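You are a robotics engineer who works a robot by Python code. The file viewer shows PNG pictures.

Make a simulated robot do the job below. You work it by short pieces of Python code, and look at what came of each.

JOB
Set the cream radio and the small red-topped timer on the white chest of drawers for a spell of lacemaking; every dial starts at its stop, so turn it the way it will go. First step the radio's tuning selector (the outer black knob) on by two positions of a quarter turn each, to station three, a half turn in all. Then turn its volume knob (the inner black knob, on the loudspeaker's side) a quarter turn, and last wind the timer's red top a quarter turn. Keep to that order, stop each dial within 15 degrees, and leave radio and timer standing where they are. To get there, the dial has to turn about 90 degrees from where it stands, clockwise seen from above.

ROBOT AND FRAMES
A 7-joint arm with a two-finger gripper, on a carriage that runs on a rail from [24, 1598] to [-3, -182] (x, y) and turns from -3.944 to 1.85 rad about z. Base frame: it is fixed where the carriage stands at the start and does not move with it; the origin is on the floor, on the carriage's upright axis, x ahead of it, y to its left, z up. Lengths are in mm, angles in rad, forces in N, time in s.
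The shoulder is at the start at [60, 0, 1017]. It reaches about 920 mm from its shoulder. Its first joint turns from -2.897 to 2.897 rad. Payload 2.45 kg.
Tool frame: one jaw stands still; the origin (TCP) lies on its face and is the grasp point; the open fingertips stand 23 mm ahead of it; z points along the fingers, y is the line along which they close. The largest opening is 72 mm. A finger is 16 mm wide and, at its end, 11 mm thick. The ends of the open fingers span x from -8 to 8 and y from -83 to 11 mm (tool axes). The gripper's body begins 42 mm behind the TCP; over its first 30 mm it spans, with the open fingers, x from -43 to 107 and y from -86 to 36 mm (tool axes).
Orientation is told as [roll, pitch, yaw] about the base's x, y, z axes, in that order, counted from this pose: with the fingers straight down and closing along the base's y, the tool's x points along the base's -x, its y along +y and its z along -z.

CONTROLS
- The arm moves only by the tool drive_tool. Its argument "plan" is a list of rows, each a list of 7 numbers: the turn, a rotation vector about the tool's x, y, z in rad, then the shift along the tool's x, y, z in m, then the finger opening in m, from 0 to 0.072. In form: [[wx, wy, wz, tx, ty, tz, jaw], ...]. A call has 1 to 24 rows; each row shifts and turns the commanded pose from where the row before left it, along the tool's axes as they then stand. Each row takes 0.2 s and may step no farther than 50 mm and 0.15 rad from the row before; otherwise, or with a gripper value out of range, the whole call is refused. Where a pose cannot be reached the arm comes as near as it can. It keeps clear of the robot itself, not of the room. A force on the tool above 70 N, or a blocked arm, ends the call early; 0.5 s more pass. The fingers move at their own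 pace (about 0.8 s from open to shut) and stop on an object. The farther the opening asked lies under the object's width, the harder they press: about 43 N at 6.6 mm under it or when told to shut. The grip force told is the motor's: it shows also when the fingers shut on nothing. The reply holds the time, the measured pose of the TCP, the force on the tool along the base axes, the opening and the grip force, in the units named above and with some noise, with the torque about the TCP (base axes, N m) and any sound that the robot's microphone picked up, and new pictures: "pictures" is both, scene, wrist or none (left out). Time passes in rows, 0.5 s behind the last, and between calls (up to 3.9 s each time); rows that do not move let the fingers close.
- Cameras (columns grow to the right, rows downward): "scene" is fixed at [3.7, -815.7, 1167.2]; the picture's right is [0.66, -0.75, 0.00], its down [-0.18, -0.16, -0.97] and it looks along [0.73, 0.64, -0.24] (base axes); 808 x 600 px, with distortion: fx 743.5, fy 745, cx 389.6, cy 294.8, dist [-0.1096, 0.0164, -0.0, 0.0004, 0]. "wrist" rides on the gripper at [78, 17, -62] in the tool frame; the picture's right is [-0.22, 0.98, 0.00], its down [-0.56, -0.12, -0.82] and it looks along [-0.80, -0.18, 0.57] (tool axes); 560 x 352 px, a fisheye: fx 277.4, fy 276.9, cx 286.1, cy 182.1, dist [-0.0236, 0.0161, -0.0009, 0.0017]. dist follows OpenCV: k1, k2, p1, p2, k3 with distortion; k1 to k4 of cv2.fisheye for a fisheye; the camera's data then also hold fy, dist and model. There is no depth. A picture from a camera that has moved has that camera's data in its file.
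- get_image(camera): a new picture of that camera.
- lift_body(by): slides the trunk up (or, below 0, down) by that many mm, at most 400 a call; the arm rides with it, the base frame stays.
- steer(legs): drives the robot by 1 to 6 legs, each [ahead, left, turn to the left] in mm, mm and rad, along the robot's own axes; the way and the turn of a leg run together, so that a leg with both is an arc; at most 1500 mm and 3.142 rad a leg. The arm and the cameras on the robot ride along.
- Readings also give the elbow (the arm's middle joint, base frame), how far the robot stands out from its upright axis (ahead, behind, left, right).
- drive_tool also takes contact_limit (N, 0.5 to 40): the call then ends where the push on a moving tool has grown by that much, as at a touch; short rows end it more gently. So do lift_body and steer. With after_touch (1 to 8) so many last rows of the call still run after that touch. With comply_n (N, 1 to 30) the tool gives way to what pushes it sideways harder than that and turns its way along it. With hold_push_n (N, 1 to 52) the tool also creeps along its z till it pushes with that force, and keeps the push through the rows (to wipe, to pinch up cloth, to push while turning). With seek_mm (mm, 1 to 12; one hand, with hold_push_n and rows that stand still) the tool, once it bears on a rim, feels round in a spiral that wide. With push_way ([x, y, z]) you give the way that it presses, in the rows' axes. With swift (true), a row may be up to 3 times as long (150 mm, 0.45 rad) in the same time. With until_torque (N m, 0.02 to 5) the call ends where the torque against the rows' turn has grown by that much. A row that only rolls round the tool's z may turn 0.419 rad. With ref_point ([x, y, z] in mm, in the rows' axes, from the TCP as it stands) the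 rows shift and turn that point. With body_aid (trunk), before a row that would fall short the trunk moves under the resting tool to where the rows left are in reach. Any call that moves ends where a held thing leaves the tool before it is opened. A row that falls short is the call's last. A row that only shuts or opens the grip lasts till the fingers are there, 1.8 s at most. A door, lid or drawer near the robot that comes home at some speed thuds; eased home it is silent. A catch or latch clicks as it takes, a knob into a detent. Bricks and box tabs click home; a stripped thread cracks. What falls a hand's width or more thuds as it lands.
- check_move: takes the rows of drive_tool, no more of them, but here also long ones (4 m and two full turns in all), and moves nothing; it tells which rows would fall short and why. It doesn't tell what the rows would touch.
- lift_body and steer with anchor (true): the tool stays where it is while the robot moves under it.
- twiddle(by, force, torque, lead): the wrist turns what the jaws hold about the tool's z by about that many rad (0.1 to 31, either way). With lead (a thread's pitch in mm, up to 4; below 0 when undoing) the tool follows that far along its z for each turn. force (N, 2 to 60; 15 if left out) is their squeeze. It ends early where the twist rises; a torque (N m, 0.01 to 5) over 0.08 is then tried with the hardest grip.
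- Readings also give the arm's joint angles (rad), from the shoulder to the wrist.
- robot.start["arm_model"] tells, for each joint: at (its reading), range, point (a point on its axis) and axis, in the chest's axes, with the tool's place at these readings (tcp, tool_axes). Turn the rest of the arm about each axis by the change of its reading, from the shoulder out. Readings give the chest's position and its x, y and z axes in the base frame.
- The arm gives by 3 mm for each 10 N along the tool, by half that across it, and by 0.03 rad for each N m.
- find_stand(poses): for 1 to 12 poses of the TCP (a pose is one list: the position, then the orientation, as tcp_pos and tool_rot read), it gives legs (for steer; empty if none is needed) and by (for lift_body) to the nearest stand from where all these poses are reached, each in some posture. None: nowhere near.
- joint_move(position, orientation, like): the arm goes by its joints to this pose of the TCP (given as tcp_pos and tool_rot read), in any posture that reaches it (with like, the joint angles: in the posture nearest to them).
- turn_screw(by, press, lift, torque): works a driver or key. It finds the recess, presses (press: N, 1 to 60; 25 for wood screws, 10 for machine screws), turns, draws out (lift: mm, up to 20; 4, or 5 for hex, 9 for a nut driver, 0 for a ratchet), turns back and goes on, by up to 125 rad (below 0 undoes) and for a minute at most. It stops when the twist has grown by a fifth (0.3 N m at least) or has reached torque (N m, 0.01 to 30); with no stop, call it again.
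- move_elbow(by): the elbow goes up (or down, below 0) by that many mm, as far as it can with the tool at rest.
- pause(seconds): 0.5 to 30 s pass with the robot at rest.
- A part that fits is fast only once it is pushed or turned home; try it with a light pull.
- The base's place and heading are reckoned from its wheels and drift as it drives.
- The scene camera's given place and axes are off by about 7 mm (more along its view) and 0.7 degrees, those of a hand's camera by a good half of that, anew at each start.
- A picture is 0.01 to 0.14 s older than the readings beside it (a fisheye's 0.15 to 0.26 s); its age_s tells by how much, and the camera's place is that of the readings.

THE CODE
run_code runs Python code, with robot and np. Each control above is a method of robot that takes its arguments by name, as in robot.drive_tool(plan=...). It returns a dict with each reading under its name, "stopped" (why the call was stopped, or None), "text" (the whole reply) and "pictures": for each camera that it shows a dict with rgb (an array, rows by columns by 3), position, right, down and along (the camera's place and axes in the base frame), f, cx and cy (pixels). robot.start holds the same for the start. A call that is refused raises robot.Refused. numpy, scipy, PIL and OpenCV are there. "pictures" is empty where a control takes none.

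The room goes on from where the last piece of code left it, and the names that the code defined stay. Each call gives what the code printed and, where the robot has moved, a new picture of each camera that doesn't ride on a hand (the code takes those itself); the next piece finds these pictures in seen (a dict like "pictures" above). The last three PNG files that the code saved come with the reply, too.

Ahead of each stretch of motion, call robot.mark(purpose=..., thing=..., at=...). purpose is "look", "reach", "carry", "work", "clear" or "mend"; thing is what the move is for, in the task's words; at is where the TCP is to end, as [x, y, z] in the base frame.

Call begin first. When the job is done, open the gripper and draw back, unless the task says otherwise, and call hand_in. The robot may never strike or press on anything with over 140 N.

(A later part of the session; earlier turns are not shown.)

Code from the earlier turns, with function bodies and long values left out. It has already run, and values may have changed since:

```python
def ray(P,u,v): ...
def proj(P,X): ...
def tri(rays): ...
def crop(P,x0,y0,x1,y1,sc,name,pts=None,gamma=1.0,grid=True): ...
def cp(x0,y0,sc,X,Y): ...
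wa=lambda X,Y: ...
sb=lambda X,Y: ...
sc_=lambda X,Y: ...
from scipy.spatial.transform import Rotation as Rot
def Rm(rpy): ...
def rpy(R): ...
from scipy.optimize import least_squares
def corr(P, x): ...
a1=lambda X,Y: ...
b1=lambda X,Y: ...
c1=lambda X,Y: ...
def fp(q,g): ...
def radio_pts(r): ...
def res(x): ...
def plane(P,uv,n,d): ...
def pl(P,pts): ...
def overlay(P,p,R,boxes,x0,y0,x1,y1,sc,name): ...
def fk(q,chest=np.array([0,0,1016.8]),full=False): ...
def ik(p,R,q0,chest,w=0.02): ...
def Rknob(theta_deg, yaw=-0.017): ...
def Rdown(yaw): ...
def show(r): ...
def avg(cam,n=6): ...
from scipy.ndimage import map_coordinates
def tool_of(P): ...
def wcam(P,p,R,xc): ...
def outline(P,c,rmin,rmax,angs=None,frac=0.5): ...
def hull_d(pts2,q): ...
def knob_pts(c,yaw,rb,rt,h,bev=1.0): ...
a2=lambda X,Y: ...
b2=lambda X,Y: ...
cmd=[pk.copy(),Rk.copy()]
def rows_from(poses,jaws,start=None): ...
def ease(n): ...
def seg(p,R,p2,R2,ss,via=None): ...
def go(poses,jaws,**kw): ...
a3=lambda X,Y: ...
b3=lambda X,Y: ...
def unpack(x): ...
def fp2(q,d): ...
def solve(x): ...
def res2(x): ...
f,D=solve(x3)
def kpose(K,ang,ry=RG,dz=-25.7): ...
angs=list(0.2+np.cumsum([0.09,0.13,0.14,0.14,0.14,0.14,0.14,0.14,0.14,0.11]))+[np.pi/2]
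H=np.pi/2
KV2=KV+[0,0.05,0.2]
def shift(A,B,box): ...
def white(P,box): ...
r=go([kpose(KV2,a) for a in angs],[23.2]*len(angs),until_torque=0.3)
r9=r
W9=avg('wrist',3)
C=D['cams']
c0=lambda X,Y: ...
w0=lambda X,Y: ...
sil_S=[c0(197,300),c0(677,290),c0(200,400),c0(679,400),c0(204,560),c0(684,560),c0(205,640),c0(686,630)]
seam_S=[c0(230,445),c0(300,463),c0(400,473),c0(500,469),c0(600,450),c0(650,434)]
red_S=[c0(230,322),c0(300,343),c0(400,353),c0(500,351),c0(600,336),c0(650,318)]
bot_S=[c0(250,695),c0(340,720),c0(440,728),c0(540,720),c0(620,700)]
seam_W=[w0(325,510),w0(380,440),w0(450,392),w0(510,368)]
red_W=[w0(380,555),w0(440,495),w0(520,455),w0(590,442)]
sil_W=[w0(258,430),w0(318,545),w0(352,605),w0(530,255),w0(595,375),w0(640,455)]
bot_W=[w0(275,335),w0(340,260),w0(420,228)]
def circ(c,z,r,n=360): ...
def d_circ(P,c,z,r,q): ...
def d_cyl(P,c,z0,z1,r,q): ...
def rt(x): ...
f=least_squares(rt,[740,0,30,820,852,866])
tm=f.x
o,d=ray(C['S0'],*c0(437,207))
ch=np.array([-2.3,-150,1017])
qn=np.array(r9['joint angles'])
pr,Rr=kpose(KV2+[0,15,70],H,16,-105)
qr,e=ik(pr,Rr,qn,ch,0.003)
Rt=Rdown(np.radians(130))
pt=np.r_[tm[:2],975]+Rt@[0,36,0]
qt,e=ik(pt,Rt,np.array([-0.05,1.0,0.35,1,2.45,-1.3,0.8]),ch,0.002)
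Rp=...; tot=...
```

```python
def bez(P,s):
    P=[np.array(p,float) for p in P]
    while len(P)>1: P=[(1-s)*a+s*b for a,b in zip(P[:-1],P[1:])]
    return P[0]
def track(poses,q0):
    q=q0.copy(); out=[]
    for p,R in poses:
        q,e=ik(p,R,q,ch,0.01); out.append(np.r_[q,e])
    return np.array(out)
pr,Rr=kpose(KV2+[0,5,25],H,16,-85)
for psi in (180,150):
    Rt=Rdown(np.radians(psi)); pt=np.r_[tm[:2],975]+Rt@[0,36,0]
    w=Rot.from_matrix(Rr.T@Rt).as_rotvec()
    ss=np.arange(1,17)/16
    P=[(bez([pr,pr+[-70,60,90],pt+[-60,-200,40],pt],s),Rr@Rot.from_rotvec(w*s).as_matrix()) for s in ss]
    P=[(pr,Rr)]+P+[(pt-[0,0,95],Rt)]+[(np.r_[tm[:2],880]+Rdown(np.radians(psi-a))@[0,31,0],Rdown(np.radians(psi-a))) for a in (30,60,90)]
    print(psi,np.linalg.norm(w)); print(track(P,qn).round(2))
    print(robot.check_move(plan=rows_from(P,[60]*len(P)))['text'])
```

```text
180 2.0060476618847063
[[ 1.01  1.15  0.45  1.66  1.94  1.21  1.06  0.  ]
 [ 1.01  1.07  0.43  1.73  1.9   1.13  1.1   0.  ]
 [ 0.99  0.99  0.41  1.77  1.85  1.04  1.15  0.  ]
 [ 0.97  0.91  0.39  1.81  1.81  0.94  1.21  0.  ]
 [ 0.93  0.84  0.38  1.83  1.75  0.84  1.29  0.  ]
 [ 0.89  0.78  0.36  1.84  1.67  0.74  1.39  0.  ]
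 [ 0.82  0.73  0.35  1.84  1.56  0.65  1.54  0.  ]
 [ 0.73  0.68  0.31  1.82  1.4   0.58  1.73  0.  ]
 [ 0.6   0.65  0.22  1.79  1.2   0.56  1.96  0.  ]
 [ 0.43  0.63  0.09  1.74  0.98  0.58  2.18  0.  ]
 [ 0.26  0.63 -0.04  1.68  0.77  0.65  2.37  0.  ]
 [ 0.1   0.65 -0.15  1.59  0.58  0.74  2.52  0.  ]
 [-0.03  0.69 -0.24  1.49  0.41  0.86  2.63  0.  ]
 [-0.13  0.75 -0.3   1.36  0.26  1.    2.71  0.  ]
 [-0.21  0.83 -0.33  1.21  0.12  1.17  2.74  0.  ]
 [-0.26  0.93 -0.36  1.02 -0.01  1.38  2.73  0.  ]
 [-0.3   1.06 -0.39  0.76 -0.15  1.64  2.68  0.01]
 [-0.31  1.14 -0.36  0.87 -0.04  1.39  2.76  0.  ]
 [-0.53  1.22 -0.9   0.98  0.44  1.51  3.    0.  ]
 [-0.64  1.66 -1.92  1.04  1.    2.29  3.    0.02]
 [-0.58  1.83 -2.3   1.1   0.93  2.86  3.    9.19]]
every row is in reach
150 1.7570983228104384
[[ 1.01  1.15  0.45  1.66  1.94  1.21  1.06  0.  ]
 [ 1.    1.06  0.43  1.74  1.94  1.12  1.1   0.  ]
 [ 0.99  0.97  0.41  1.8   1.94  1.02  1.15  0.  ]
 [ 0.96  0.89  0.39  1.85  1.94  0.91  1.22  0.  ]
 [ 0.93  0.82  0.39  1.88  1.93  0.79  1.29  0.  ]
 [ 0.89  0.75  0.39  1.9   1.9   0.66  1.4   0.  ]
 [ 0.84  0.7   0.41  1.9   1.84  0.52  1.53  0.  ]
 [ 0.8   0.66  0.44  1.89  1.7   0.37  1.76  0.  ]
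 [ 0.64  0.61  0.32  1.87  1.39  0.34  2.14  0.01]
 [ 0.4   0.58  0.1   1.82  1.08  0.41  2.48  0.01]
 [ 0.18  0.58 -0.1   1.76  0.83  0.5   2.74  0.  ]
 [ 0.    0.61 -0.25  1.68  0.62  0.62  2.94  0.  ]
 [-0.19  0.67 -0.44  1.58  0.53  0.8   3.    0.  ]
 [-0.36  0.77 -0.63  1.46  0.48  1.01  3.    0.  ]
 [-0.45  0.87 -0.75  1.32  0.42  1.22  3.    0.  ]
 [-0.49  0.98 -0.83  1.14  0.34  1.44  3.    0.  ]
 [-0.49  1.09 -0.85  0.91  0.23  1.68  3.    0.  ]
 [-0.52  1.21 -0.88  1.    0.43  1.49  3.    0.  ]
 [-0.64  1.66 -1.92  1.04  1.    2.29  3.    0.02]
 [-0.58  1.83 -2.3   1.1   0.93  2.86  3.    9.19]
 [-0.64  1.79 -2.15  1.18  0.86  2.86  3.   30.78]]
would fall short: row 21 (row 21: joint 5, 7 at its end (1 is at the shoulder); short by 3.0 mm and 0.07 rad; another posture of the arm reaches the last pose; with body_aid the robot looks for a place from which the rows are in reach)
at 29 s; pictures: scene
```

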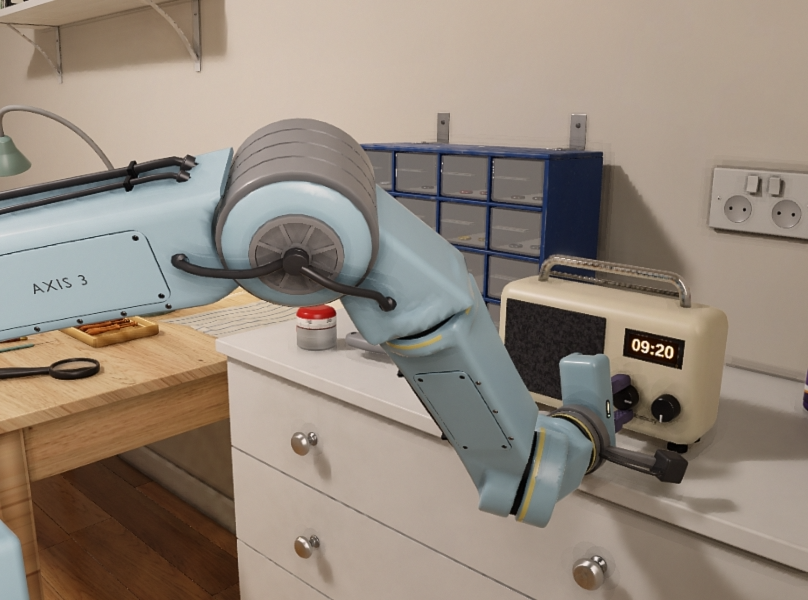

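```python
def boxpts(xa,xb,ya,yb,za,zb): return np.array([[x,y,z] for x in np.linspace(xa,xb,3) for y in np.linspace(ya,yb,4) for z in np.linspace(za,zb,3)])
def hand(j): return np.r_[boxpts(-8,8,0,12,-42,23),boxpts(-8,8,-j-12,-j,-42,23),boxpts(-22,22,-86,36,-75,-42),boxpts(-43,0,-40,20,-100,-68),boxpts(62,107,0,36,-90,-45),boxpts(-40,40,-40,40,-200,-100)]
OBS={'radio':([716,-595,818],[850,-310,1040]),'chest':([637,-900,0],[1100,150,822]),'roller':([700,-300,818],[830,-25,872]),'timer':([708,-28,818],[774,38,882]),'cab':([925,-330,818],[1100,150,1150])}
def clear(p,R,j):
    X=p+hand(j)@R.T; return {k:round(float(np.linalg.norm(np.maximum(0,np.maximum(np.array(a)-X,X-np.array(b))),axis=1).min())) for k,(a,b) in OBS.items()}
PSI=np.radians(20)
Rt=Rdown(PSI); pt=np.r_[tm[:2],940]+Rt@[0,36,0]
pa,Ra=kpose(KV2,H,16.3,-44)
w=Rot.from_matrix(Ra.T@Rt).as_rotvec(); an=np.linalg.norm(w); w=w/an*(an-2*np.pi); print(w,np.linalg.norm(w))
ctrl=[pa,pa+[-110,10,70],np.array([600,-250,1030]),pt+[-30,-60,90],pt]
n1_,n2_=11,24
inc=np.r_[0.04,0.1,[0.147]*7,0.12,0.06, 0.08,[0.147]*21,0.11,0.05]; ss=np.cumsum(inc)/inc.sum(); print(inc.sum())
PP=[(bez(ctrl,s),Ra@Rot.from_rotvec(w*s).as_matrix()) for s in ss]
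JJ=list(np.minimum(72,33+39*ss/0.6))
Q=track(PP,qn)
for (p,R),q,j in list(zip(PP,Q,JJ))[::2]: print(p.round(0),R[:,2].round(2),q.round(2),clear(p,R,j))
rows=rows_from(PP,JJ,(pa,Ra)); print(max(np.linalg.norm(x[:3]) for x in rows),max(np.linalg.norm(x[3:6]) for x in rows))
T=[(pa,Ra)]+PP[1::2]+[PP[-1],(pt-[0,0,60],Rt)]+[(np.r_[tm[:2],878]+Rdown(PSI-a)@[0,31,0],Rdown(PSI-a)) for a in (0.5,1.0,1.65)]
print(track(T,qn)[-5:].round(2))
print(robot.check_move(plan=rows_from(T,[60]*len(T)))['text'])
```

```text
[ 3.15425276 -1.78519939 -2.30580844] 4.295695509413436
4.676
[ 684. -506.  862.] [1.   0.   0.02] [0.95 1.25 0.45 1.49 1.91 1.17 1.11 0.  ] {'radio': 9, 'chest': 0, 'roller': 179, 'timer': 438, 'cab': 271}
[ 664. -499.  877.] [0.98 0.14 0.16] [1.01 1.28 0.48 1.48 1.65 1.35 1.   0.  ] {'radio': 27, 'chest': 12, 'roller': 183, 'timer': 445, 'cab': 287}
[ 645. -482.  896.] [0.91 0.31 0.29] [1.06 1.31 0.53 1.45 1.35 1.51 0.86 0.  ] {'radio': 45, 'chest': 29, 'roller': 172, 'timer': 428, 'cab': 293}
[ 631. -456.  915.] [0.79 0.48 0.38] [1.08 1.34 0.59 1.41 1.08 1.64 0.73 0.  ] {'radio': 58, 'chest': 44, 'roller': 155, 'timer': 405, 'cab': 293}
[ 623. -423.  933.] [0.64 0.64 0.42] [1.08 1.36 0.66 1.37 0.83 1.74 0.61 0.  ] {'radio': 68, 'chest': 56, 'roller': 135, 'timer': 379, 'cab': 290}
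[ 621. -401.  944.] [0.53 0.73 0.42] [1.07 1.36 0.71 1.34 0.68 1.79 0.54 0.  ] {'radio': 72, 'chest': 52, 'roller': 124, 'timer': 362, 'cab': 288}
[ 620. -369.  957.] [0.39 0.83 0.39] [1.04 1.36 0.76 1.3  0.51 1.84 0.46 0.  ] {'radio': 74, 'chest': 52, 'roller': 115, 'timer': 337, 'cab': 286}
[ 622. -326.  971.] [0.2  0.93 0.31] [0.98 1.35 0.83 1.25 0.3  1.9  0.35 0.  ] {'radio': 66, 'chest': 49, 'roller': 104, 'timer': 298, 'cab': 277}
[ 628. -280.  983.] [0.02 0.98 0.19] [0.9  1.33 0.88 1.19 0.11 1.94 0.25 0.  ] {'radio': 43, 'chest': 84, 'roller': 85, 'timer': 258, 'cab': 256}
[ 636. -233.  992.] [-0.15  0.99  0.03] [ 0.8   1.31  0.92  1.12 -0.07  1.98  0.16  0.  ] {'radio': 0, 'chest': 113, 'roller': 86, 'timer': 218, 'cab': 221}
[ 647. -186.  998.] [-0.28  0.95 -0.15] [ 0.68  1.28  0.94  1.04 -0.25  2.02  0.06  0.  ] {'radio': 0, 'chest': 130, 'roller': 93, 'timer': 181, 'cab': 173}
[ 660. -141. 1000.] [-0.37  0.87 -0.34] [ 0.55  1.24  0.93  0.94 -0.43  2.06 -0.04  0.  ] {'radio': 0, 'chest': 126, 'roller': 98, 'timer': 147, 'cab': 139}
[674. -98. 999.] [-0.41  0.74 -0.53] [ 0.41  1.22  0.9   0.83 -0.6   2.09 -0.15  0.  ] {'radio': 39, 'chest': 114, 'roller': 95, 'timer': 119, 'cab': 119}
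[688. -58. 993.] [-0.4   0.59 -0.7 ] [ 0.27  1.2   0.85  0.73 -0.76  2.1  -0.27  0.  ] {'radio': 113, 'chest': 109, 'roller': 72, 'timer': 95, 'cab': 111}
[701. -23. 984.] [-0.34  0.43 -0.84] [ 0.14  1.2   0.79  0.65 -0.89  2.07 -0.36  0.  ] {'radio': 177, 'chest': 105, 'roller': 55, 'timer': 72, 'cab': 114}
[714.   7. 970.] [-0.23  0.25 -0.94] [ 0.03  1.19  0.74  0.63 -0.99  1.95 -0.39  0.  ] {'radio': 212, 'chest': 101, 'roller': 51, 'timer': 52, 'cab': 122}
[724.  30. 952.] [-0.09  0.08 -0.99] [-0.03  1.16  0.71  0.71 -1.08  1.76 -0.35  0.  ] {'radio': 245, 'chest': 98, 'roller': 48, 'timer': 39, 'cab': 134}
[729.  39. 940.] [-0.  0. -1.] [-0.05  1.15  0.69  0.78 -1.13  1.64 -0.31  0.  ] {'radio': 261, 'chest': 95, 'roller': 45, 'timer': 35, 'cab': 142}
0.13504431990671015 0.024349820908879837
[[-0.06  1.14  0.68  0.78 -1.12  1.63 -0.31  0.  ]
 [-0.04  1.21  0.69  0.84 -1.11  1.5  -0.22  0.  ]
 [-0.09  1.26  0.63  0.69 -1.08  1.57  0.17  0.  ]
 [-0.13  1.32  0.57  0.51 -1.07  1.66  0.55  0.  ]
 [-0.15  1.39  0.52  0.33 -1.06  1.77  1.07  0.  ]]
every row is in reach
at 29 s; pictures: scene
```

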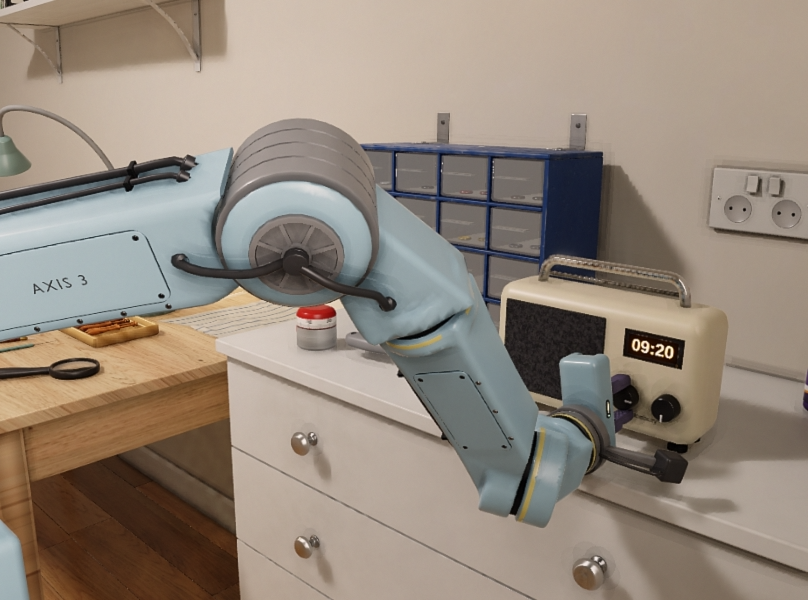

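```python
PSI=np.radians(42)
Rt=Rdown(PSI); pt=np.r_[tm[:2],938]+Rt@[0,36,0]
pa,Ra=kpose(KV2,H,16.3,-44)
q_a,_=ik(pa,Ra,qn,ch,0.003); q_b,_=ik(pt,Rt,np.array([-0.25,1.0,0,0.9,-0.3,1.4,-0.9]),ch,0.003); print(q_a.round(2),q_b.round(2))
Ea=Rot.from_matrix(fk(q_a,ch)[1].T@Ra).as_rotvec(); Eb=Rot.from_matrix(fk(q_b,ch)[1].T@Rt).as_rotvec()
def Rpath(s):
    q=q_a+(q_b-q_a)*s; q[5]-=0.25*np.sin(np.pi*s)
    R=fk(q,ch)[1]@Rot.from_rotvec(Ea*(1-s)+Eb*s).as_matrix(); U,_,Vt=np.linalg.svd(R); return U@Vt
sg=np.linspace(0,1,201); Rg=[Rpath(s) for s in sg]; L=np.r_[0,np.cumsum([np.linalg.norm(Rot.from_matrix(a.T@b).as_rotvec()) for a,b in zip(Rg[:-1],Rg[1:])])]; print(L[-1])
ctrl=[pa,pa+[-90,20,110],np.array([640,-250,1030]),pt+[-25,-70,90],pt]
inc=np.r_[0.05,0.11,[0.147]*11,0.11, 0.11,[0.147]*21,0.11,0.05]; print(len(inc),inc.sum()); us=np.cumsum(inc)/inc.sum(); ss=np.interp(us*L[-1],L,sg)
PP=[(bez(ctrl,u),Rpath(s)) for u,s in zip(us,ss)]
JJ=list(np.minimum(72,33+39*us/0.6))
Q=track(PP,qn)
for (p,R),q,j in list(zip(PP,Q,JJ))[1::2]: print(p.round(0),R[:,2].round(2),q.round(2),clear(p,R,j))
rows=rows_from(PP,JJ,(pa,Ra)); print(max(np.linalg.norm(x[:3]) for x in rows),max(np.linalg.norm(x[3:6]) for x in rows))
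T=[(pa,Ra)]+PP[1::2]+[(pt-[0,0,60],Rt)]+[(np.r_[tm[:2],878]+Rdown(PSI-a)@[0,31,0],Rdown(PSI-a)) for a in (0.5,1.0,1.65)]
print(track(T,qn)[-5:].round(2))
print(robot.check_move(plan=rows_from(T,[60]*len(T)))['text'])
```

```text
[0.94 1.25 0.44 1.49 1.95 1.14 1.13] [-0.29  1.02 -0.05  0.9  -0.37  1.44 -0.9 ]
4.883373851991872
38 5.2440000000000015
[ 677. -503.  873.] [ 1.    0.06 -0.01] [0.96 1.21 0.42 1.51 1.83 1.15 1.09 0.  ] {'radio': 15, 'chest': 11, 'roller': 183, 'timer': 439, 'cab': 271}
[ 662. -490.  895.] [ 0.98  0.2  -0.04] [0.97 1.14 0.4  1.54 1.64 1.16 1.01 0.  ] {'radio': 29, 'chest': 38, 'roller': 167, 'timer': 428, 'cab': 275}
[ 651. -471.  916.] [ 0.94  0.33 -0.09] [0.98 1.08 0.38 1.56 1.46 1.16 0.92 0.  ] {'radio': 39, 'chest': 62, 'roller': 149, 'timer': 403, 'cab': 279}
[ 644. -447.  935.] [ 0.88  0.44 -0.14] [0.97 1.02 0.38 1.58 1.31 1.16 0.81 0.  ] {'radio': 46, 'chest': 86, 'roller': 135, 'timer': 373, 'cab': 281}
[ 640. -417.  952.] [ 0.82  0.54 -0.21] [0.95 0.97 0.39 1.6  1.17 1.15 0.69 0.  ] {'radio': 49, 'chest': 108, 'roller': 125, 'timer': 344, 'cab': 272}
[ 638. -384.  966.] [ 0.74  0.61 -0.27] [0.92 0.92 0.41 1.61 1.05 1.13 0.58 0.  ] {'radio': 51, 'chest': 128, 'roller': 116, 'timer': 316, 'cab': 264}
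[ 639. -352.  977.] [ 0.67  0.66 -0.34] [0.88 0.88 0.43 1.61 0.94 1.11 0.48 0.  ] {'radio': 51, 'chest': 140, 'roller': 108, 'timer': 293, 'cab': 260}
[ 642. -319.  986.] [ 0.59  0.7  -0.4 ] [0.84 0.84 0.45 1.61 0.84 1.08 0.39 0.  ] {'radio': 50, 'chest': 140, 'roller': 107, 'timer': 270, 'cab': 259}
[ 647. -280.  994.] [ 0.5   0.72 -0.48] [0.78 0.81 0.47 1.6  0.73 1.06 0.3  0.  ] {'radio': 58, 'chest': 135, 'roller': 113, 'timer': 247, 'cab': 256}
[ 652. -240. 1000.] [ 0.41  0.73 -0.55] [0.7  0.79 0.48 1.58 0.6  1.04 0.22 0.  ] {'radio': 48, 'chest': 129, 'roller': 115, 'timer': 224, 'cab': 250}
[ 659. -199. 1003.] [ 0.32  0.71 -0.62] [0.62 0.78 0.49 1.54 0.47 1.03 0.14 0.  ] {'radio': 49, 'chest': 121, 'roller': 113, 'timer': 192, 'cab': 239}
[ 667. -160. 1004.] [ 0.24  0.68 -0.7 ] [0.52 0.78 0.49 1.48 0.32 1.04 0.07 0.  ] {'radio': 72, 'chest': 113, 'roller': 100, 'timer': 161, 'cab': 227}
[ 675. -122. 1002.] [ 0.16  0.62 -0.76] [ 0.42  0.79  0.48  1.41  0.16  1.08 -0.01  0.  ] {'radio': 85, 'chest': 110, 'roller': 85, 'timer': 133, 'cab': 211}
[684. -86. 997.] [ 0.09  0.55 -0.83] [ 0.32  0.82  0.47  1.33 -0.    1.13 -0.1   0.  ] {'radio': 114, 'chest': 109, 'roller': 69, 'timer': 108, 'cab': 200}
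[692. -54. 989.] [ 0.04  0.46 -0.89] [ 0.21  0.86  0.45  1.23 -0.17  1.2  -0.21  0.  ] {'radio': 145, 'chest': 108, 'roller': 59, 'timer': 89, 'cab': 191}
[700. -24. 979.] [-0.    0.35 -0.94] [ 0.1   0.9   0.42  1.13 -0.33  1.29 -0.34  0.  ] {'radio': 179, 'chest': 106, 'roller': 56, 'timer': 74, 'cab': 177}
[707.   2. 965.] [-0.02  0.22 -0.98] [ 0.    0.96  0.39  1.03 -0.49  1.38 -0.5   0.  ] {'radio': 209, 'chest': 102, 'roller': 52, 'timer': 54, 'cab': 161}
[714.  23. 948.] [-0.01  0.08 -1.  ] [-0.1   1.01  0.34  0.94 -0.64  1.44 -0.66  0.  ] {'radio': 244, 'chest': 97, 'roller': 47, 'timer': 39, 'cab': 143}
[717.  32. 938.] [-0.  0. -1.] [-0.15  1.04  0.32  0.9  -0.71  1.47 -0.75  0.  ] {'radio': 263, 'chest': 93, 'roller': 43, 'timer': 33, 'cab': 134}
0.1368917956315078 0.020525445672649852
[[-0.15  1.04  0.31  0.9  -0.7   1.46 -0.75  0.  ]
 [-0.14  1.11  0.31  0.95 -0.68  1.33 -0.68  0.  ]
 [-0.19  1.16  0.22  0.81 -0.62  1.41 -0.27  0.  ]
 [-0.22  1.23  0.13  0.65 -0.57  1.51  0.13  0.  ]
 [-0.23  1.33  0.04  0.42 -0.55  1.67  0.66  0.01]]
every row is in reach
at 29 s; pictures: scene
```

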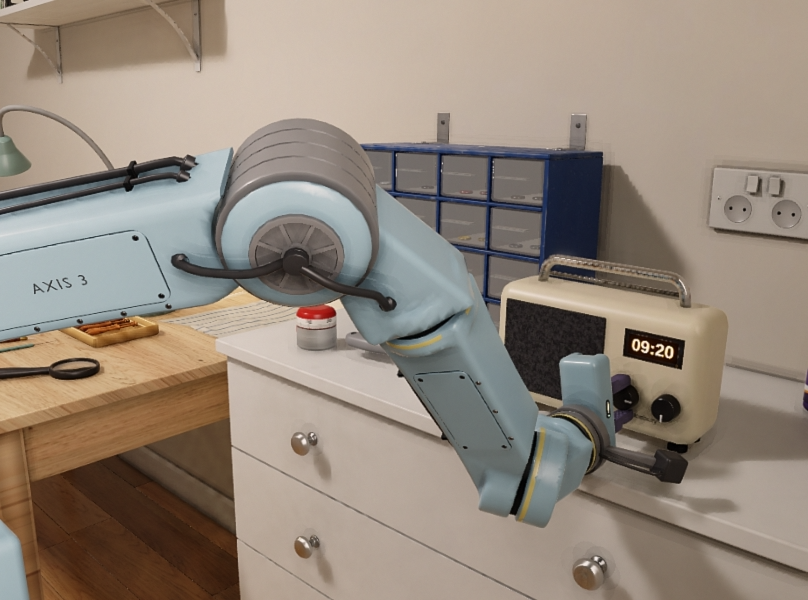

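```python
robot.mark(purpose='clear',thing="radio's volume knob",at=[float(v) for v in PP[13][0]])
ps=[kpose(KV2,H,14.2),kpose(KV2,H,16),kpose(KV2,H,16.3,-33),(pa,Ra)]+PP[:14]
r=go(ps,[33]*4+JJ[:14])
if not r['stopped']:
    robot.mark(purpose='reach',thing="timer's red top",at=[float(v) for v in pt])
    r=go(PP[14:],JJ[14:])
    rT=robot.pause(seconds=0.5); show(rT)
    WT=avg('wrist'); ST=avg('scene'); crop(WT,0,0,560,352,2,'a.png'); crop(ST,595,320,715,460,6,'b.png',gamma=0.6)
```

```text
{'stopped': None, 'tcp_pos': [638.2, -352.8, 976.6], 'tool_rot': [0.083, 1.227, -2.275], 'force': [0.5, -0.4, -1.1], 'torque': [0.0, 0.03, 0.01], 'width': 57.0, 'grip_force': 0.0, 'joint angles': [0.88, 0.873, 0.419, 1.616, 0.951, 1.117, 0.469]}
   clock: 33.3
   joints allow a turn about the tool's z of: [2.793, -5.061]
   robot x, y, heading: [-0.6, -152.9, 0.003]
   chest position: [-2.7, -150.4, 1017.2]
cmd [ 639.4 -352.4  976.8] rot err [-0.006  0.001 -0.003]
{'stopped': None, 'tcp_pos': [716.9, 30.4, 937.9], 'tool_rot': [0.001, 0.0, 0.732], 'force': [-0.1, -0.1, -0.3], 'torque': [0.0, 0.02, -0.02], 'width': 70.9, 'grip_force': 0.1, 'joint angles': [-0.145, 1.04, 0.321, 0.895, -0.717, 1.473, -0.752]}
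   clock: 38.6
   joints allow a turn about the tool's z of: [5.061, -2.269]
   robot x, y, heading: [-0.6, -152.9, 0.003]
   chest position: [-1.9, -150.6, 1017.5]
cmd [716.7  31.9 938. ] rot err [-0.001 -0.     0.001]
{'stopped': None, 'tcp_pos': [717.0, 30.4, 937.5], 'tool_rot': [0.002, 0.0, 0.732], 'force': [-0.3, 0.1, 0.3], 'torque': [0.0, 0.02, 0.02], 'width': 70.9, 'grip_force': 0.2, 'joint angles': [-0.145, 1.042, 0.321, 0.894, -0.717, 1.473, -0.752]}
   clock: 39.1
   mean force: [-0.04, 0.12, -0.1]
   robot x, y, heading: [-0.6, -152.9, 0.003]
   chest position: [-1.9, -150.6, 1017.5]
at 39 s; pictures: scene, a.png, b.png
```

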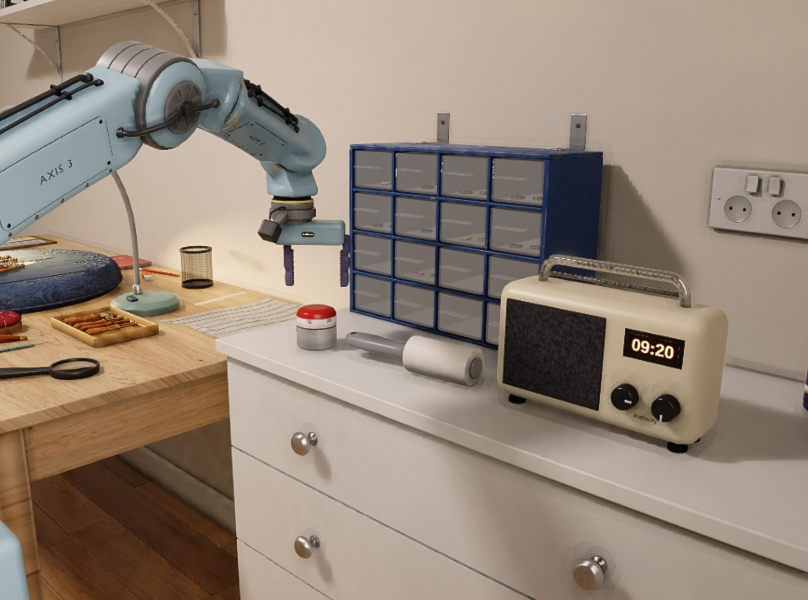

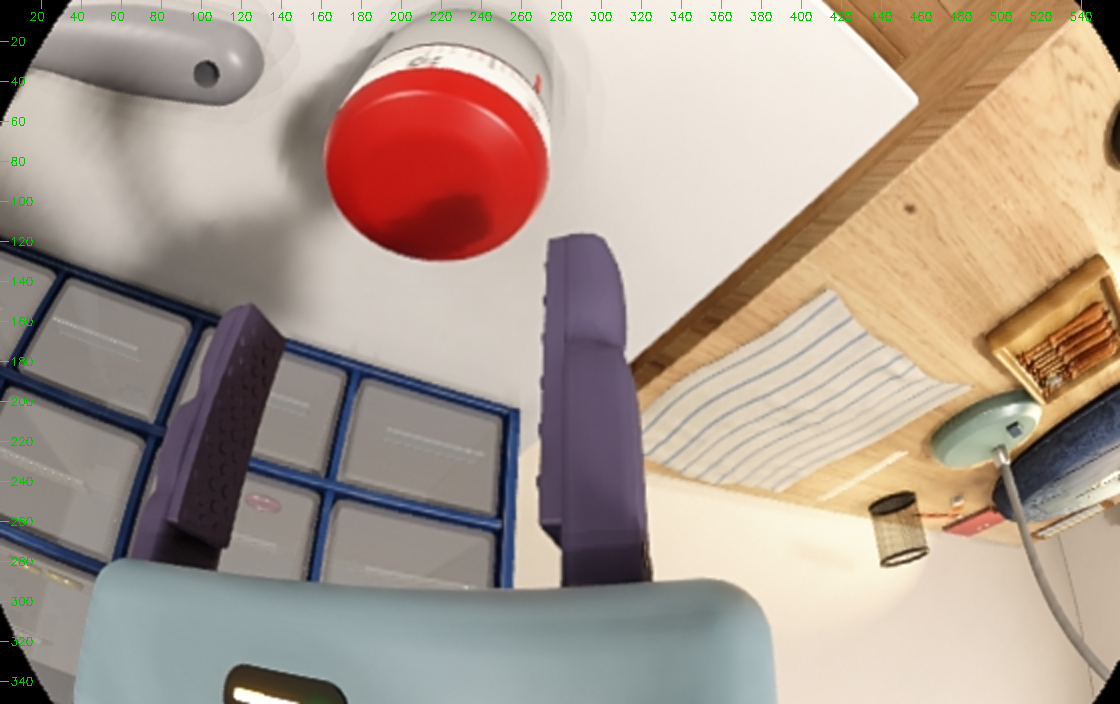

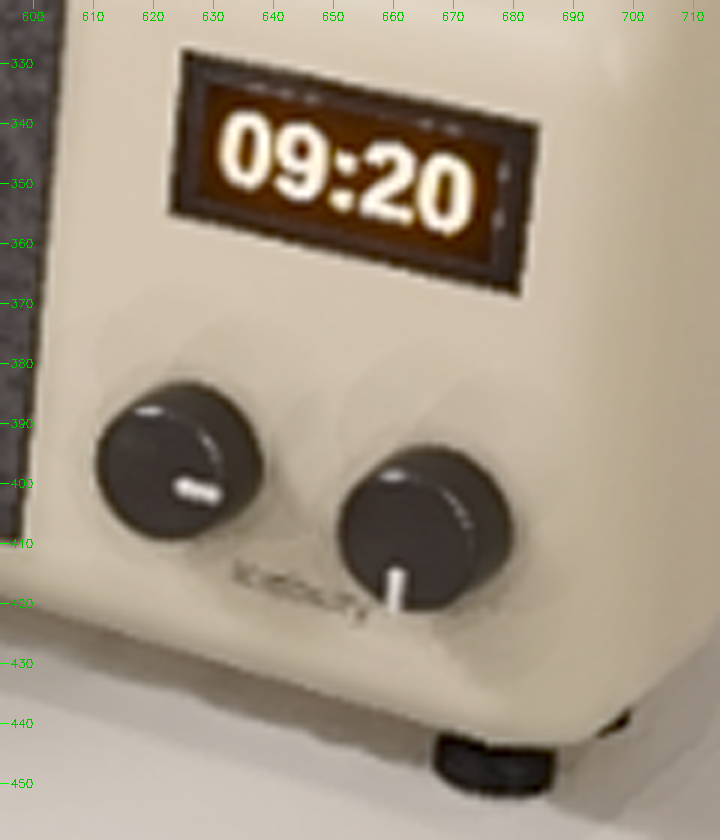

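```python
pT=(tool_of(WT)[0]+np.array(rT['tcp_pos'])+cmd[0]+fk(np.array(rT['joint angles']),ch)[0])/4; RT=tool_of(WT)[1]; print(tool_of(WT)[0],fk(np.array(rT['joint angles']),ch)[0],pT)
CT=wcam(WT,pT,RT,D['xc'])
pts=np.r_[proj(CT,circ(tm[:2],tm[4],tm[2],60)),proj(CT,circ(tm[:2],tm[5],tm[2],60)),proj(CT,circ(tm[:2],tm[3],tm[2]-1,60))]
crop(WT,150,0,290,140,7,'a.png',pts=pts)
crop(WT,150,0,290,140,7,'b.png',gamma=2.0)
Q=dict(D['cams']['S0']); Q['rgb']=ST['rgb']
overlay(Q,pT,RT,[(-7.6,7.6,0,11,0,22.6),(-7.6,7.6,-82,-71,0,22.6)],270,250,370,360,9,'c.png')
```

```text
[717.64152532  30.36591106 940.84200511] [717.74503373  31.5753234  938.96481401] [717.28345483  31.0507243  938.82670478]
at 39 s; pictures: a.png, b.png, c.png
```

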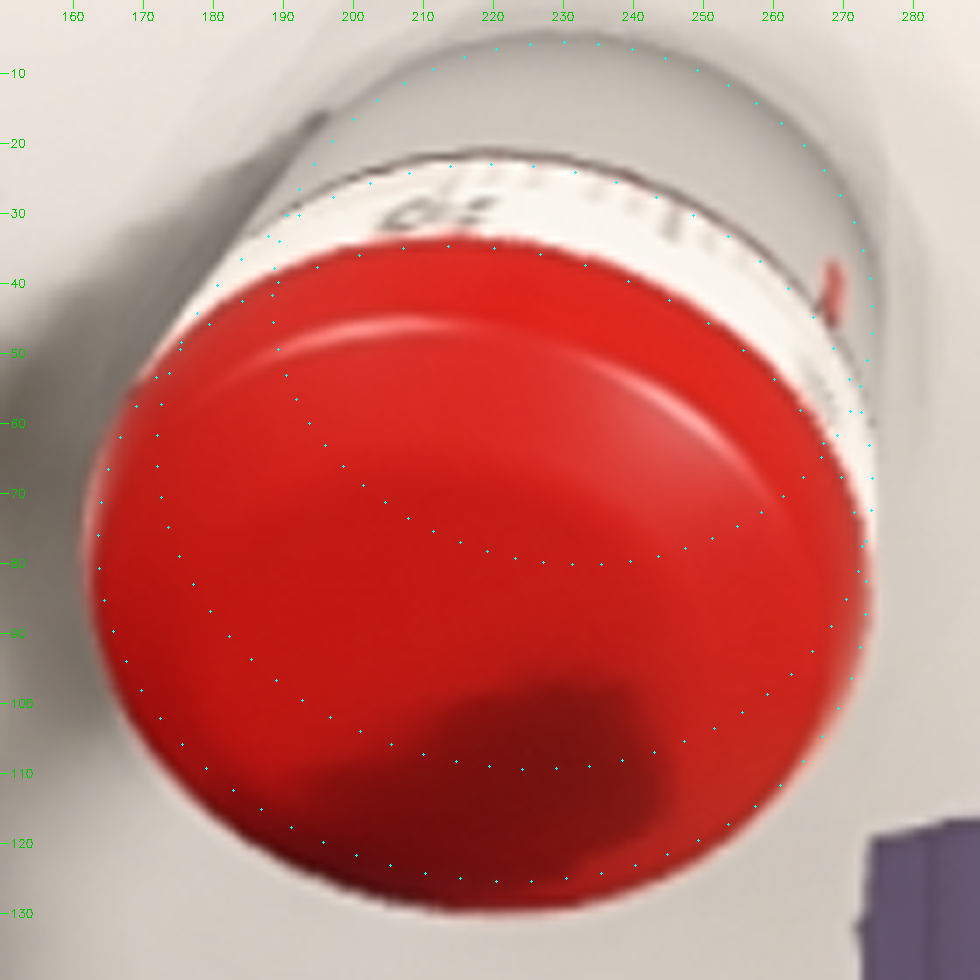

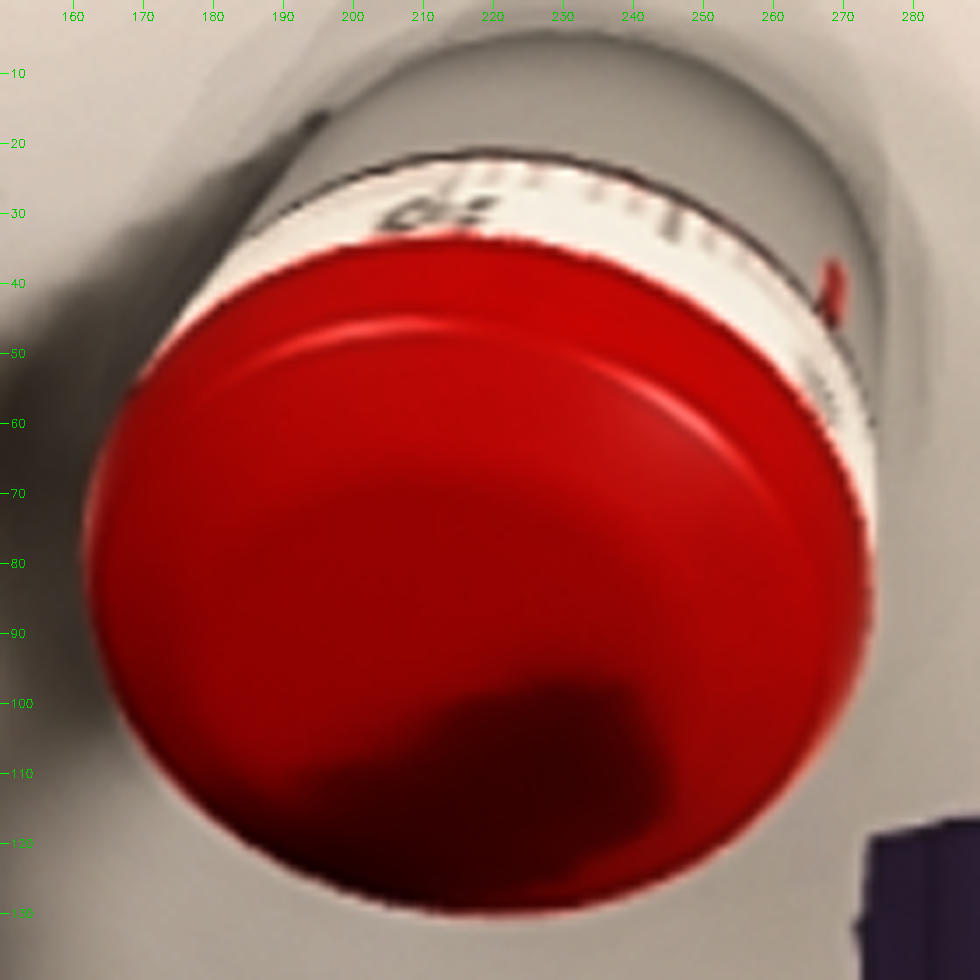

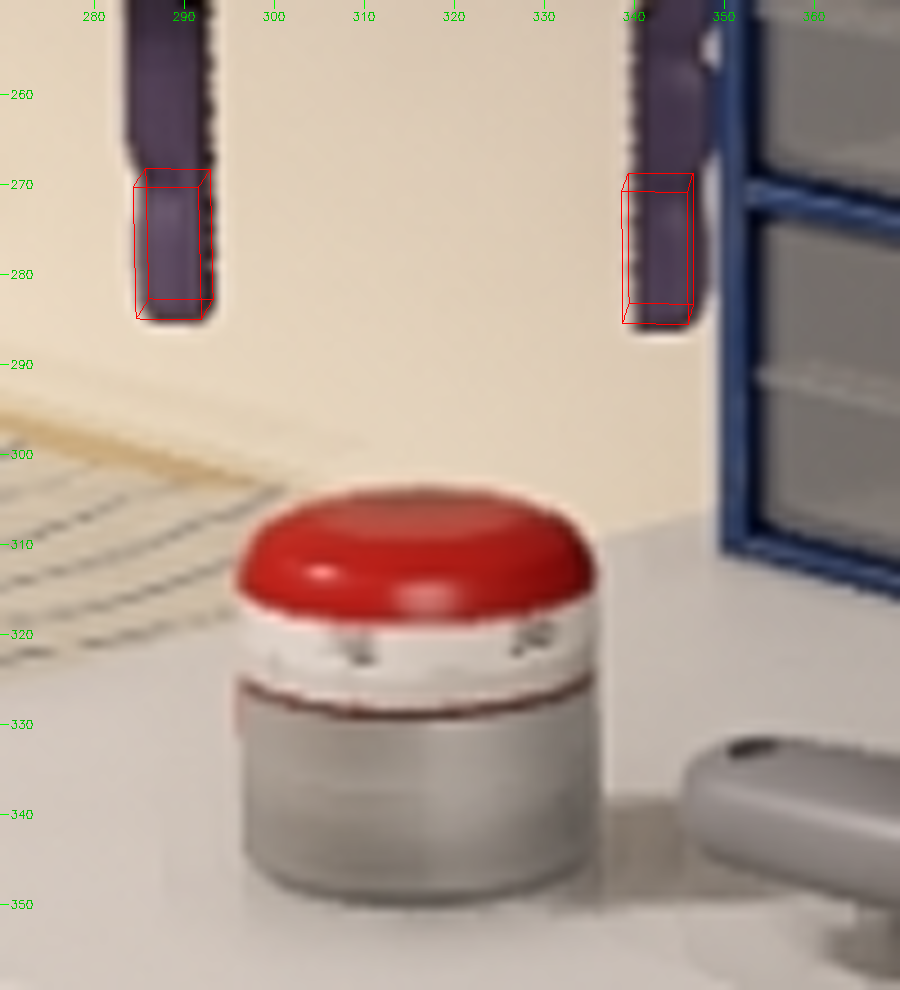

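```python
t0=lambda X,Y: cp(150,0,7,X,Y)
seam_T=[t0(260,228),t0(320,191),t0(400,162),t0(480,151),t0(560,157),t0(640,180),t0(720,219),t0(790,277),t0(850,365)]
red_T=[t0(200,318),t0(280,268),t0(370,241),t0(450,235),t0(540,245),t0(630,273),t0(720,322),t0(790,385),t0(850,480)]
sil_T=[t0(180,320),t0(240,235),t0(125,410),t0(877,480),t0(875,570),t0(880,330)]
bot_T=[t0(400,65),t0(480,38),t0(560,31),t0(650,43),t0(740,86),t0(820,160)]
def rt2(x):
    c=x[:2]; r,zb,zs,zr=x[2:6]; out=[]
    for P,off,(sil,seam,red,bot) in ((C['S0'],x[6:9],(sil_S,seam_S,red_S,bot_S)),(C['W0'],x[9:12],(sil_W,seam_W,red_W,bot_W)),(CT,np.zeros(3),(sil_T,seam_T,red_T,bot_T))):
        P=dict(P); P['position']=P['position']+off
        out+=[d_cyl(P,c,zb,zr,r,sil)/.5,d_circ(P,c,zs,r,seam)/.4,d_circ(P,c,zr,r,red)/.4,d_circ(P,c,zb,r-x[12],bot)/.7]
    return np.concatenate(out+[x[6:9]/1.5,x[9:12]/3,[(x[12]-1)/0.7]])
f=least_squares(rt2,np.r_[tm,np.zeros(6),1]); t2=f.x; print(t2.round(2)); print(f.fun.round(1)); print(np.sqrt(np.diag(np.linalg.inv(f.jac.T@f.jac))).round(2))
print('axis at seam in tool',RT.T@(np.r_[t2[:2],t2[4]]-pT))
def on_cyl(P,uv,c,r):
    o,d=ray(P,*uv); a=d[:2]@d[:2]; b=2*(o[:2]-c)@d[:2]; cc=(o[:2]-c)@(o[:2]-c)-r*r; t=(-b-np.sqrt(max(0,b*b-4*a*cc)))/(2*a); X=o+t*d
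    return round(float(np.degrees(np.arctan2(X[1]-c[1],X[0]-c[0]))%360),1),round(float(X[2]),1)
print('mark',on_cyl(CT,t0(833,292),t2[:2],t2[2]+.3),'10',on_cyl(CT,t0(440,213),t2[:2],t2[2]),'5 tick',on_cyl(CT,t0(673,222),t2[:2],t2[2]),'0',on_cyl(CT,t0(822,390),t2[:2],t2[2]))
print('scene 10, 20',on_cyl(C['S0'],c0(350,385),tm[:2],tm[2]),on_cyl(C['S0'],c0(590,372),tm[:2],tm[2]))
```

```text
[739.42   4.59  30.81 822.14 855.44 871.19  -0.57   0.74   0.77  -0.19  -0.36   1.15   0.92]
[ 0.  -0.5 -0.1 -0.3 -0.2  0.3 -0.   0.5  0.3 -0.1 -0.1 -0.3 -0.8 -0.4 -0.4  0.   0.2  0.4  0.6  0.4 -0.3 -0.   0.3  0.3  0.2  0.8 -0.4 -1.4 -0.7 -0.5 -0.1
  0.1 -0.   0.2  0.6 -0.4  0.3 -0.1 -0.4 -0.5  0.4 -0.2  0.5  0.4 -0.9  0.3  1.2 -1.4  0.1 -0.1  0.2  0.5  0.3 -0.3  0.1  0.1  0.2 -0.4  0.2  0.2 -0.2 -0.5
 -0.6 -0.1  0.2  0.7  1.4  0.6  0.1 -0.1 -0.9 -1.  -0.4  0.5  0.5 -0.1 -0.1  0.4 -0.1]
[0.6  0.1  0.21 1.1  0.99 0.92 0.97 1.2  0.89 1.96 1.67 1.47 0.27]
axis at seam in tool [  1.15638084 -34.50069732  83.37626169]
mark (147.0, 849.9) 10 (206.2, 867.3) 5 tick (176.2, 860.4) 0 (146.1, 866.0)
scene 10, 20 (206.9, 865.3) (266.1, 865.2)
at 39 s; pictures: none, as the robot has not moved
```

```python
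tt=RT.T@(np.r_[t2[:2],t2[4]]-pT); TM=cmd[0]+cmd[1]@tt; Rt=cmd[1].copy(); print(TM)
def tpose(ang,ry=30.8,dz=-27.2):
    R=Rt@Rot.from_rotvec([0,0,ang]).as_matrix(); return (TM+R@[0,ry,dz],R)
robot.mark(purpose='reach',thing="timer's red top",at=[float(v) for v in tpose(0)[0]])
ps=[tpose(0,34.7,-76),tpose(0,35,-62),tpose(0,35,-47),tpose(0,34.6,-35),tpose(0,33.2,-28.5),tpose(0,31.6),tpose(0,31),tpose(0),tpose(0),tpose(0)]
r=go(ps,[72]*5+[66,57.6,57.6,57.6,57.6])
WG=avg('wrist',3); SG=avg('scene',4); crop(WG,90,40,370,290,4,'a.png'); crop(SG,270,280,370,365,10,'b.png')
```

```text
[738.97337435   5.44887826 854.62373831]
{'stopped': None, 'tcp_pos': [717.9, 28.4, 881.1], 'tool_rot': [0.002, 0.0, 0.732], 'force': [0.6, -0.6, -0.6], 'torque': [-0.01, -0.01, -0.01], 'width': 60.9, 'grip_force': 20.2, 'joint angles': [-0.134, 1.103, 0.321, 0.942, -0.691, 1.342, -0.693]}
   clock: 41.6
   mean force: [0.54, -0.09, 0.24]
   joints allow a turn about the tool's z of: [4.712, -2.443]
   robot x, y, heading: [-0.6, -152.9, 0.003]
   chest position: [-1.9, -150.6, 1017.5]
cmd [718.4  28.3 881.8] rot err [-0.002 -0.     0.001]
at 42 s; pictures: scene, a.png, b.png
```

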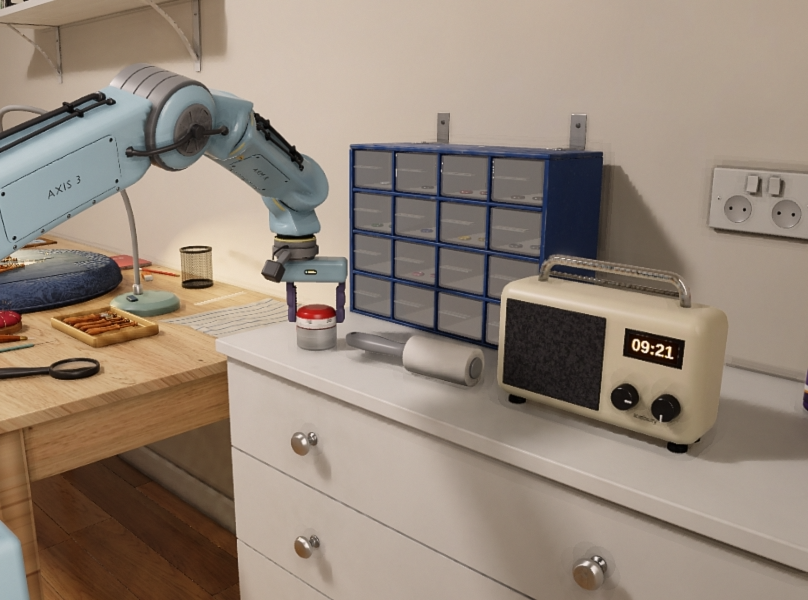

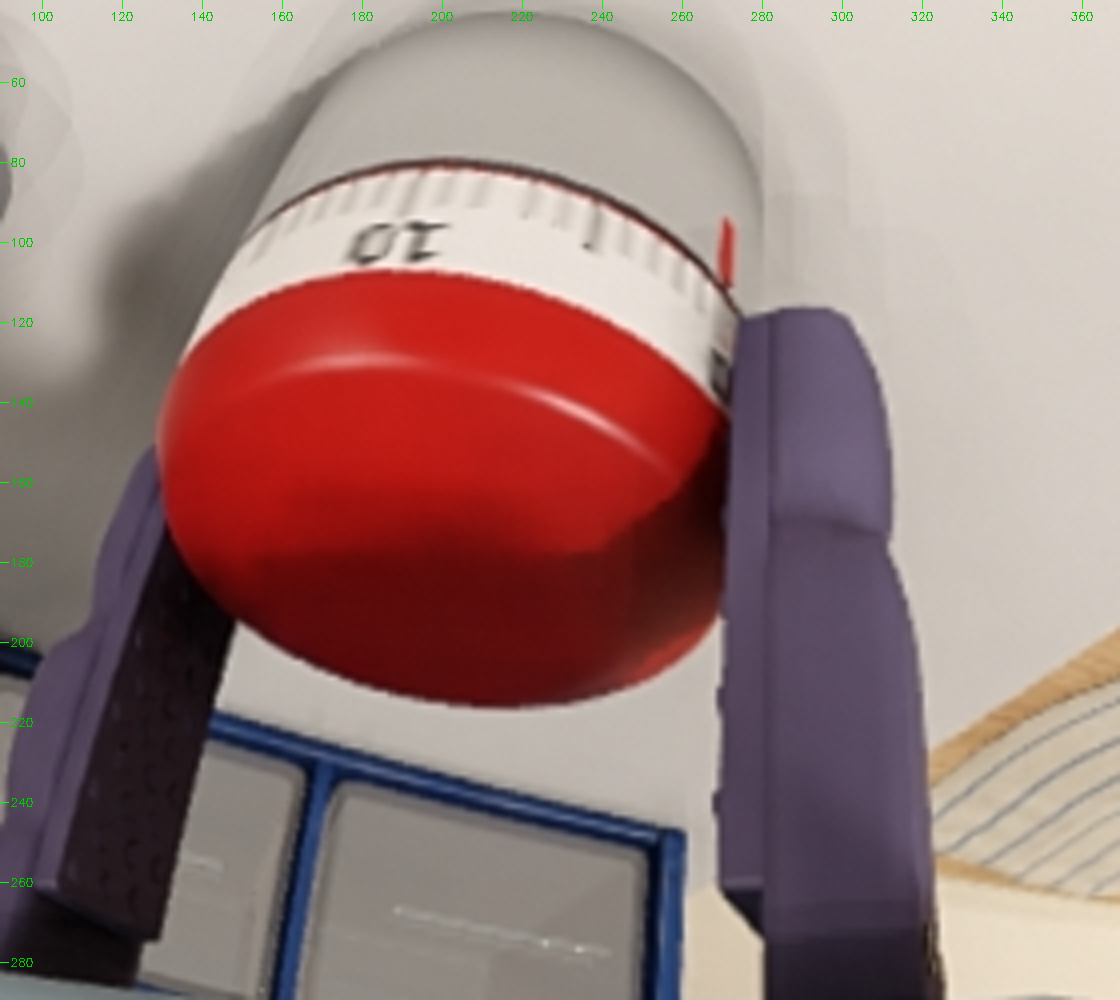

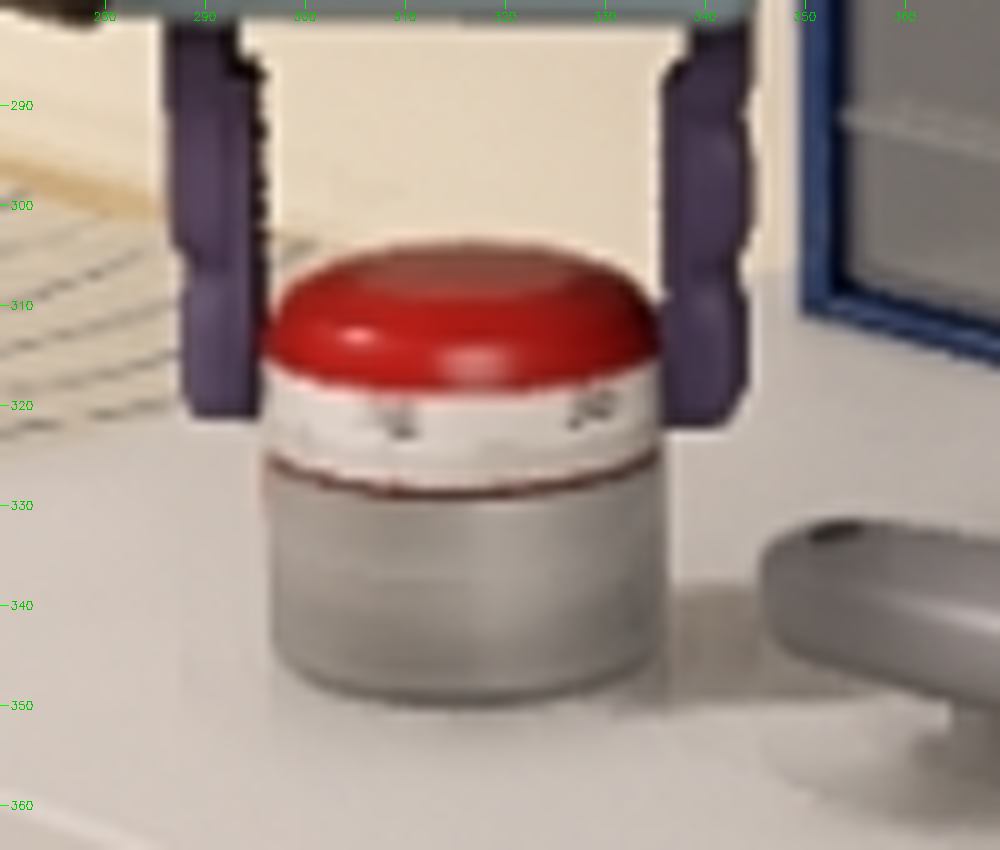

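```python
robot.mark(purpose='work',thing="timer's red top",at=[float(v) for v in tpose(H,30.6,-25.3)[0]])
ps=[tpose(0,30.7,-26.1),tpose(0,30.6,-25.3)]+[tpose(a,30.6,-25.3) for a in (0.04,0.12,0.22,0.31,0.36,0.36)]
r=go(ps,[57.2]*len(ps),until_torque=0.35)
WH=avg('wrist',3); SH=avg('scene',4); crop(WH,90,40,370,290,4,'a.png'); crop(SH,270,280,370,365,10,'b.png')
def mark_az(P,p,R):
    Cc=wcam(P,p,R,D['xc']); g=P['rgb'].astype(float); red=g[...,0]-0.5*(g[...,1]+g[...,2])
    az=np.arange(0,360,0.5); c=TM[:2]; X=np.c_[c[0]+31*np.cos(np.radians(az)),c[1]+31*np.sin(np.radians(az)),0*az+TM[2]-6]
    vis=((Cc['position'][:2]-X[:,:2])*(X[:,:2]-c)).sum(1)>100
    uv=proj(Cc,X); s=map_coordinates(red,[uv[:,1],uv[:,0]],order=1)*vis; m=s>0.6*s.max()+0.4*np.median(s[vis]); return round(float(np.average(az[m],weights=s[m])),1),round(float(s.max()))
print('mark azimuth',mark_az(WG,*tpose(0)),mark_az(WH,*tpose(0.36,30.6)))
```

```text
{'stopped': None, 'tcp_pos': [726.5, 32.2, 882.4], 'tool_rot': [0.001, 0.001, 0.374], 'force': [0.8, -0.4, 3.9], 'torque': [-0.04, -0.02, 0.0], 'width': 60.9, 'grip_force': 25.3, 'joint angles': [-0.175, 1.133, 0.248, 0.86, -0.635, 1.384, -0.387]}
   clock: 43.4
   joints allow a turn about the tool's z of: [4.189, -2.793]
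   robot x, y, heading: [-0.6, -152.9, 0.003]
   chest position: [-2.1, -150.7, 1017.5]
cmd [727.8  33.9 879.9] rot err [-0.001  0.001 -0.001]
mark azimuth (147.3, 110) (144.5, 144)
at 43 s; pictures: scene, a.png, b.png
```

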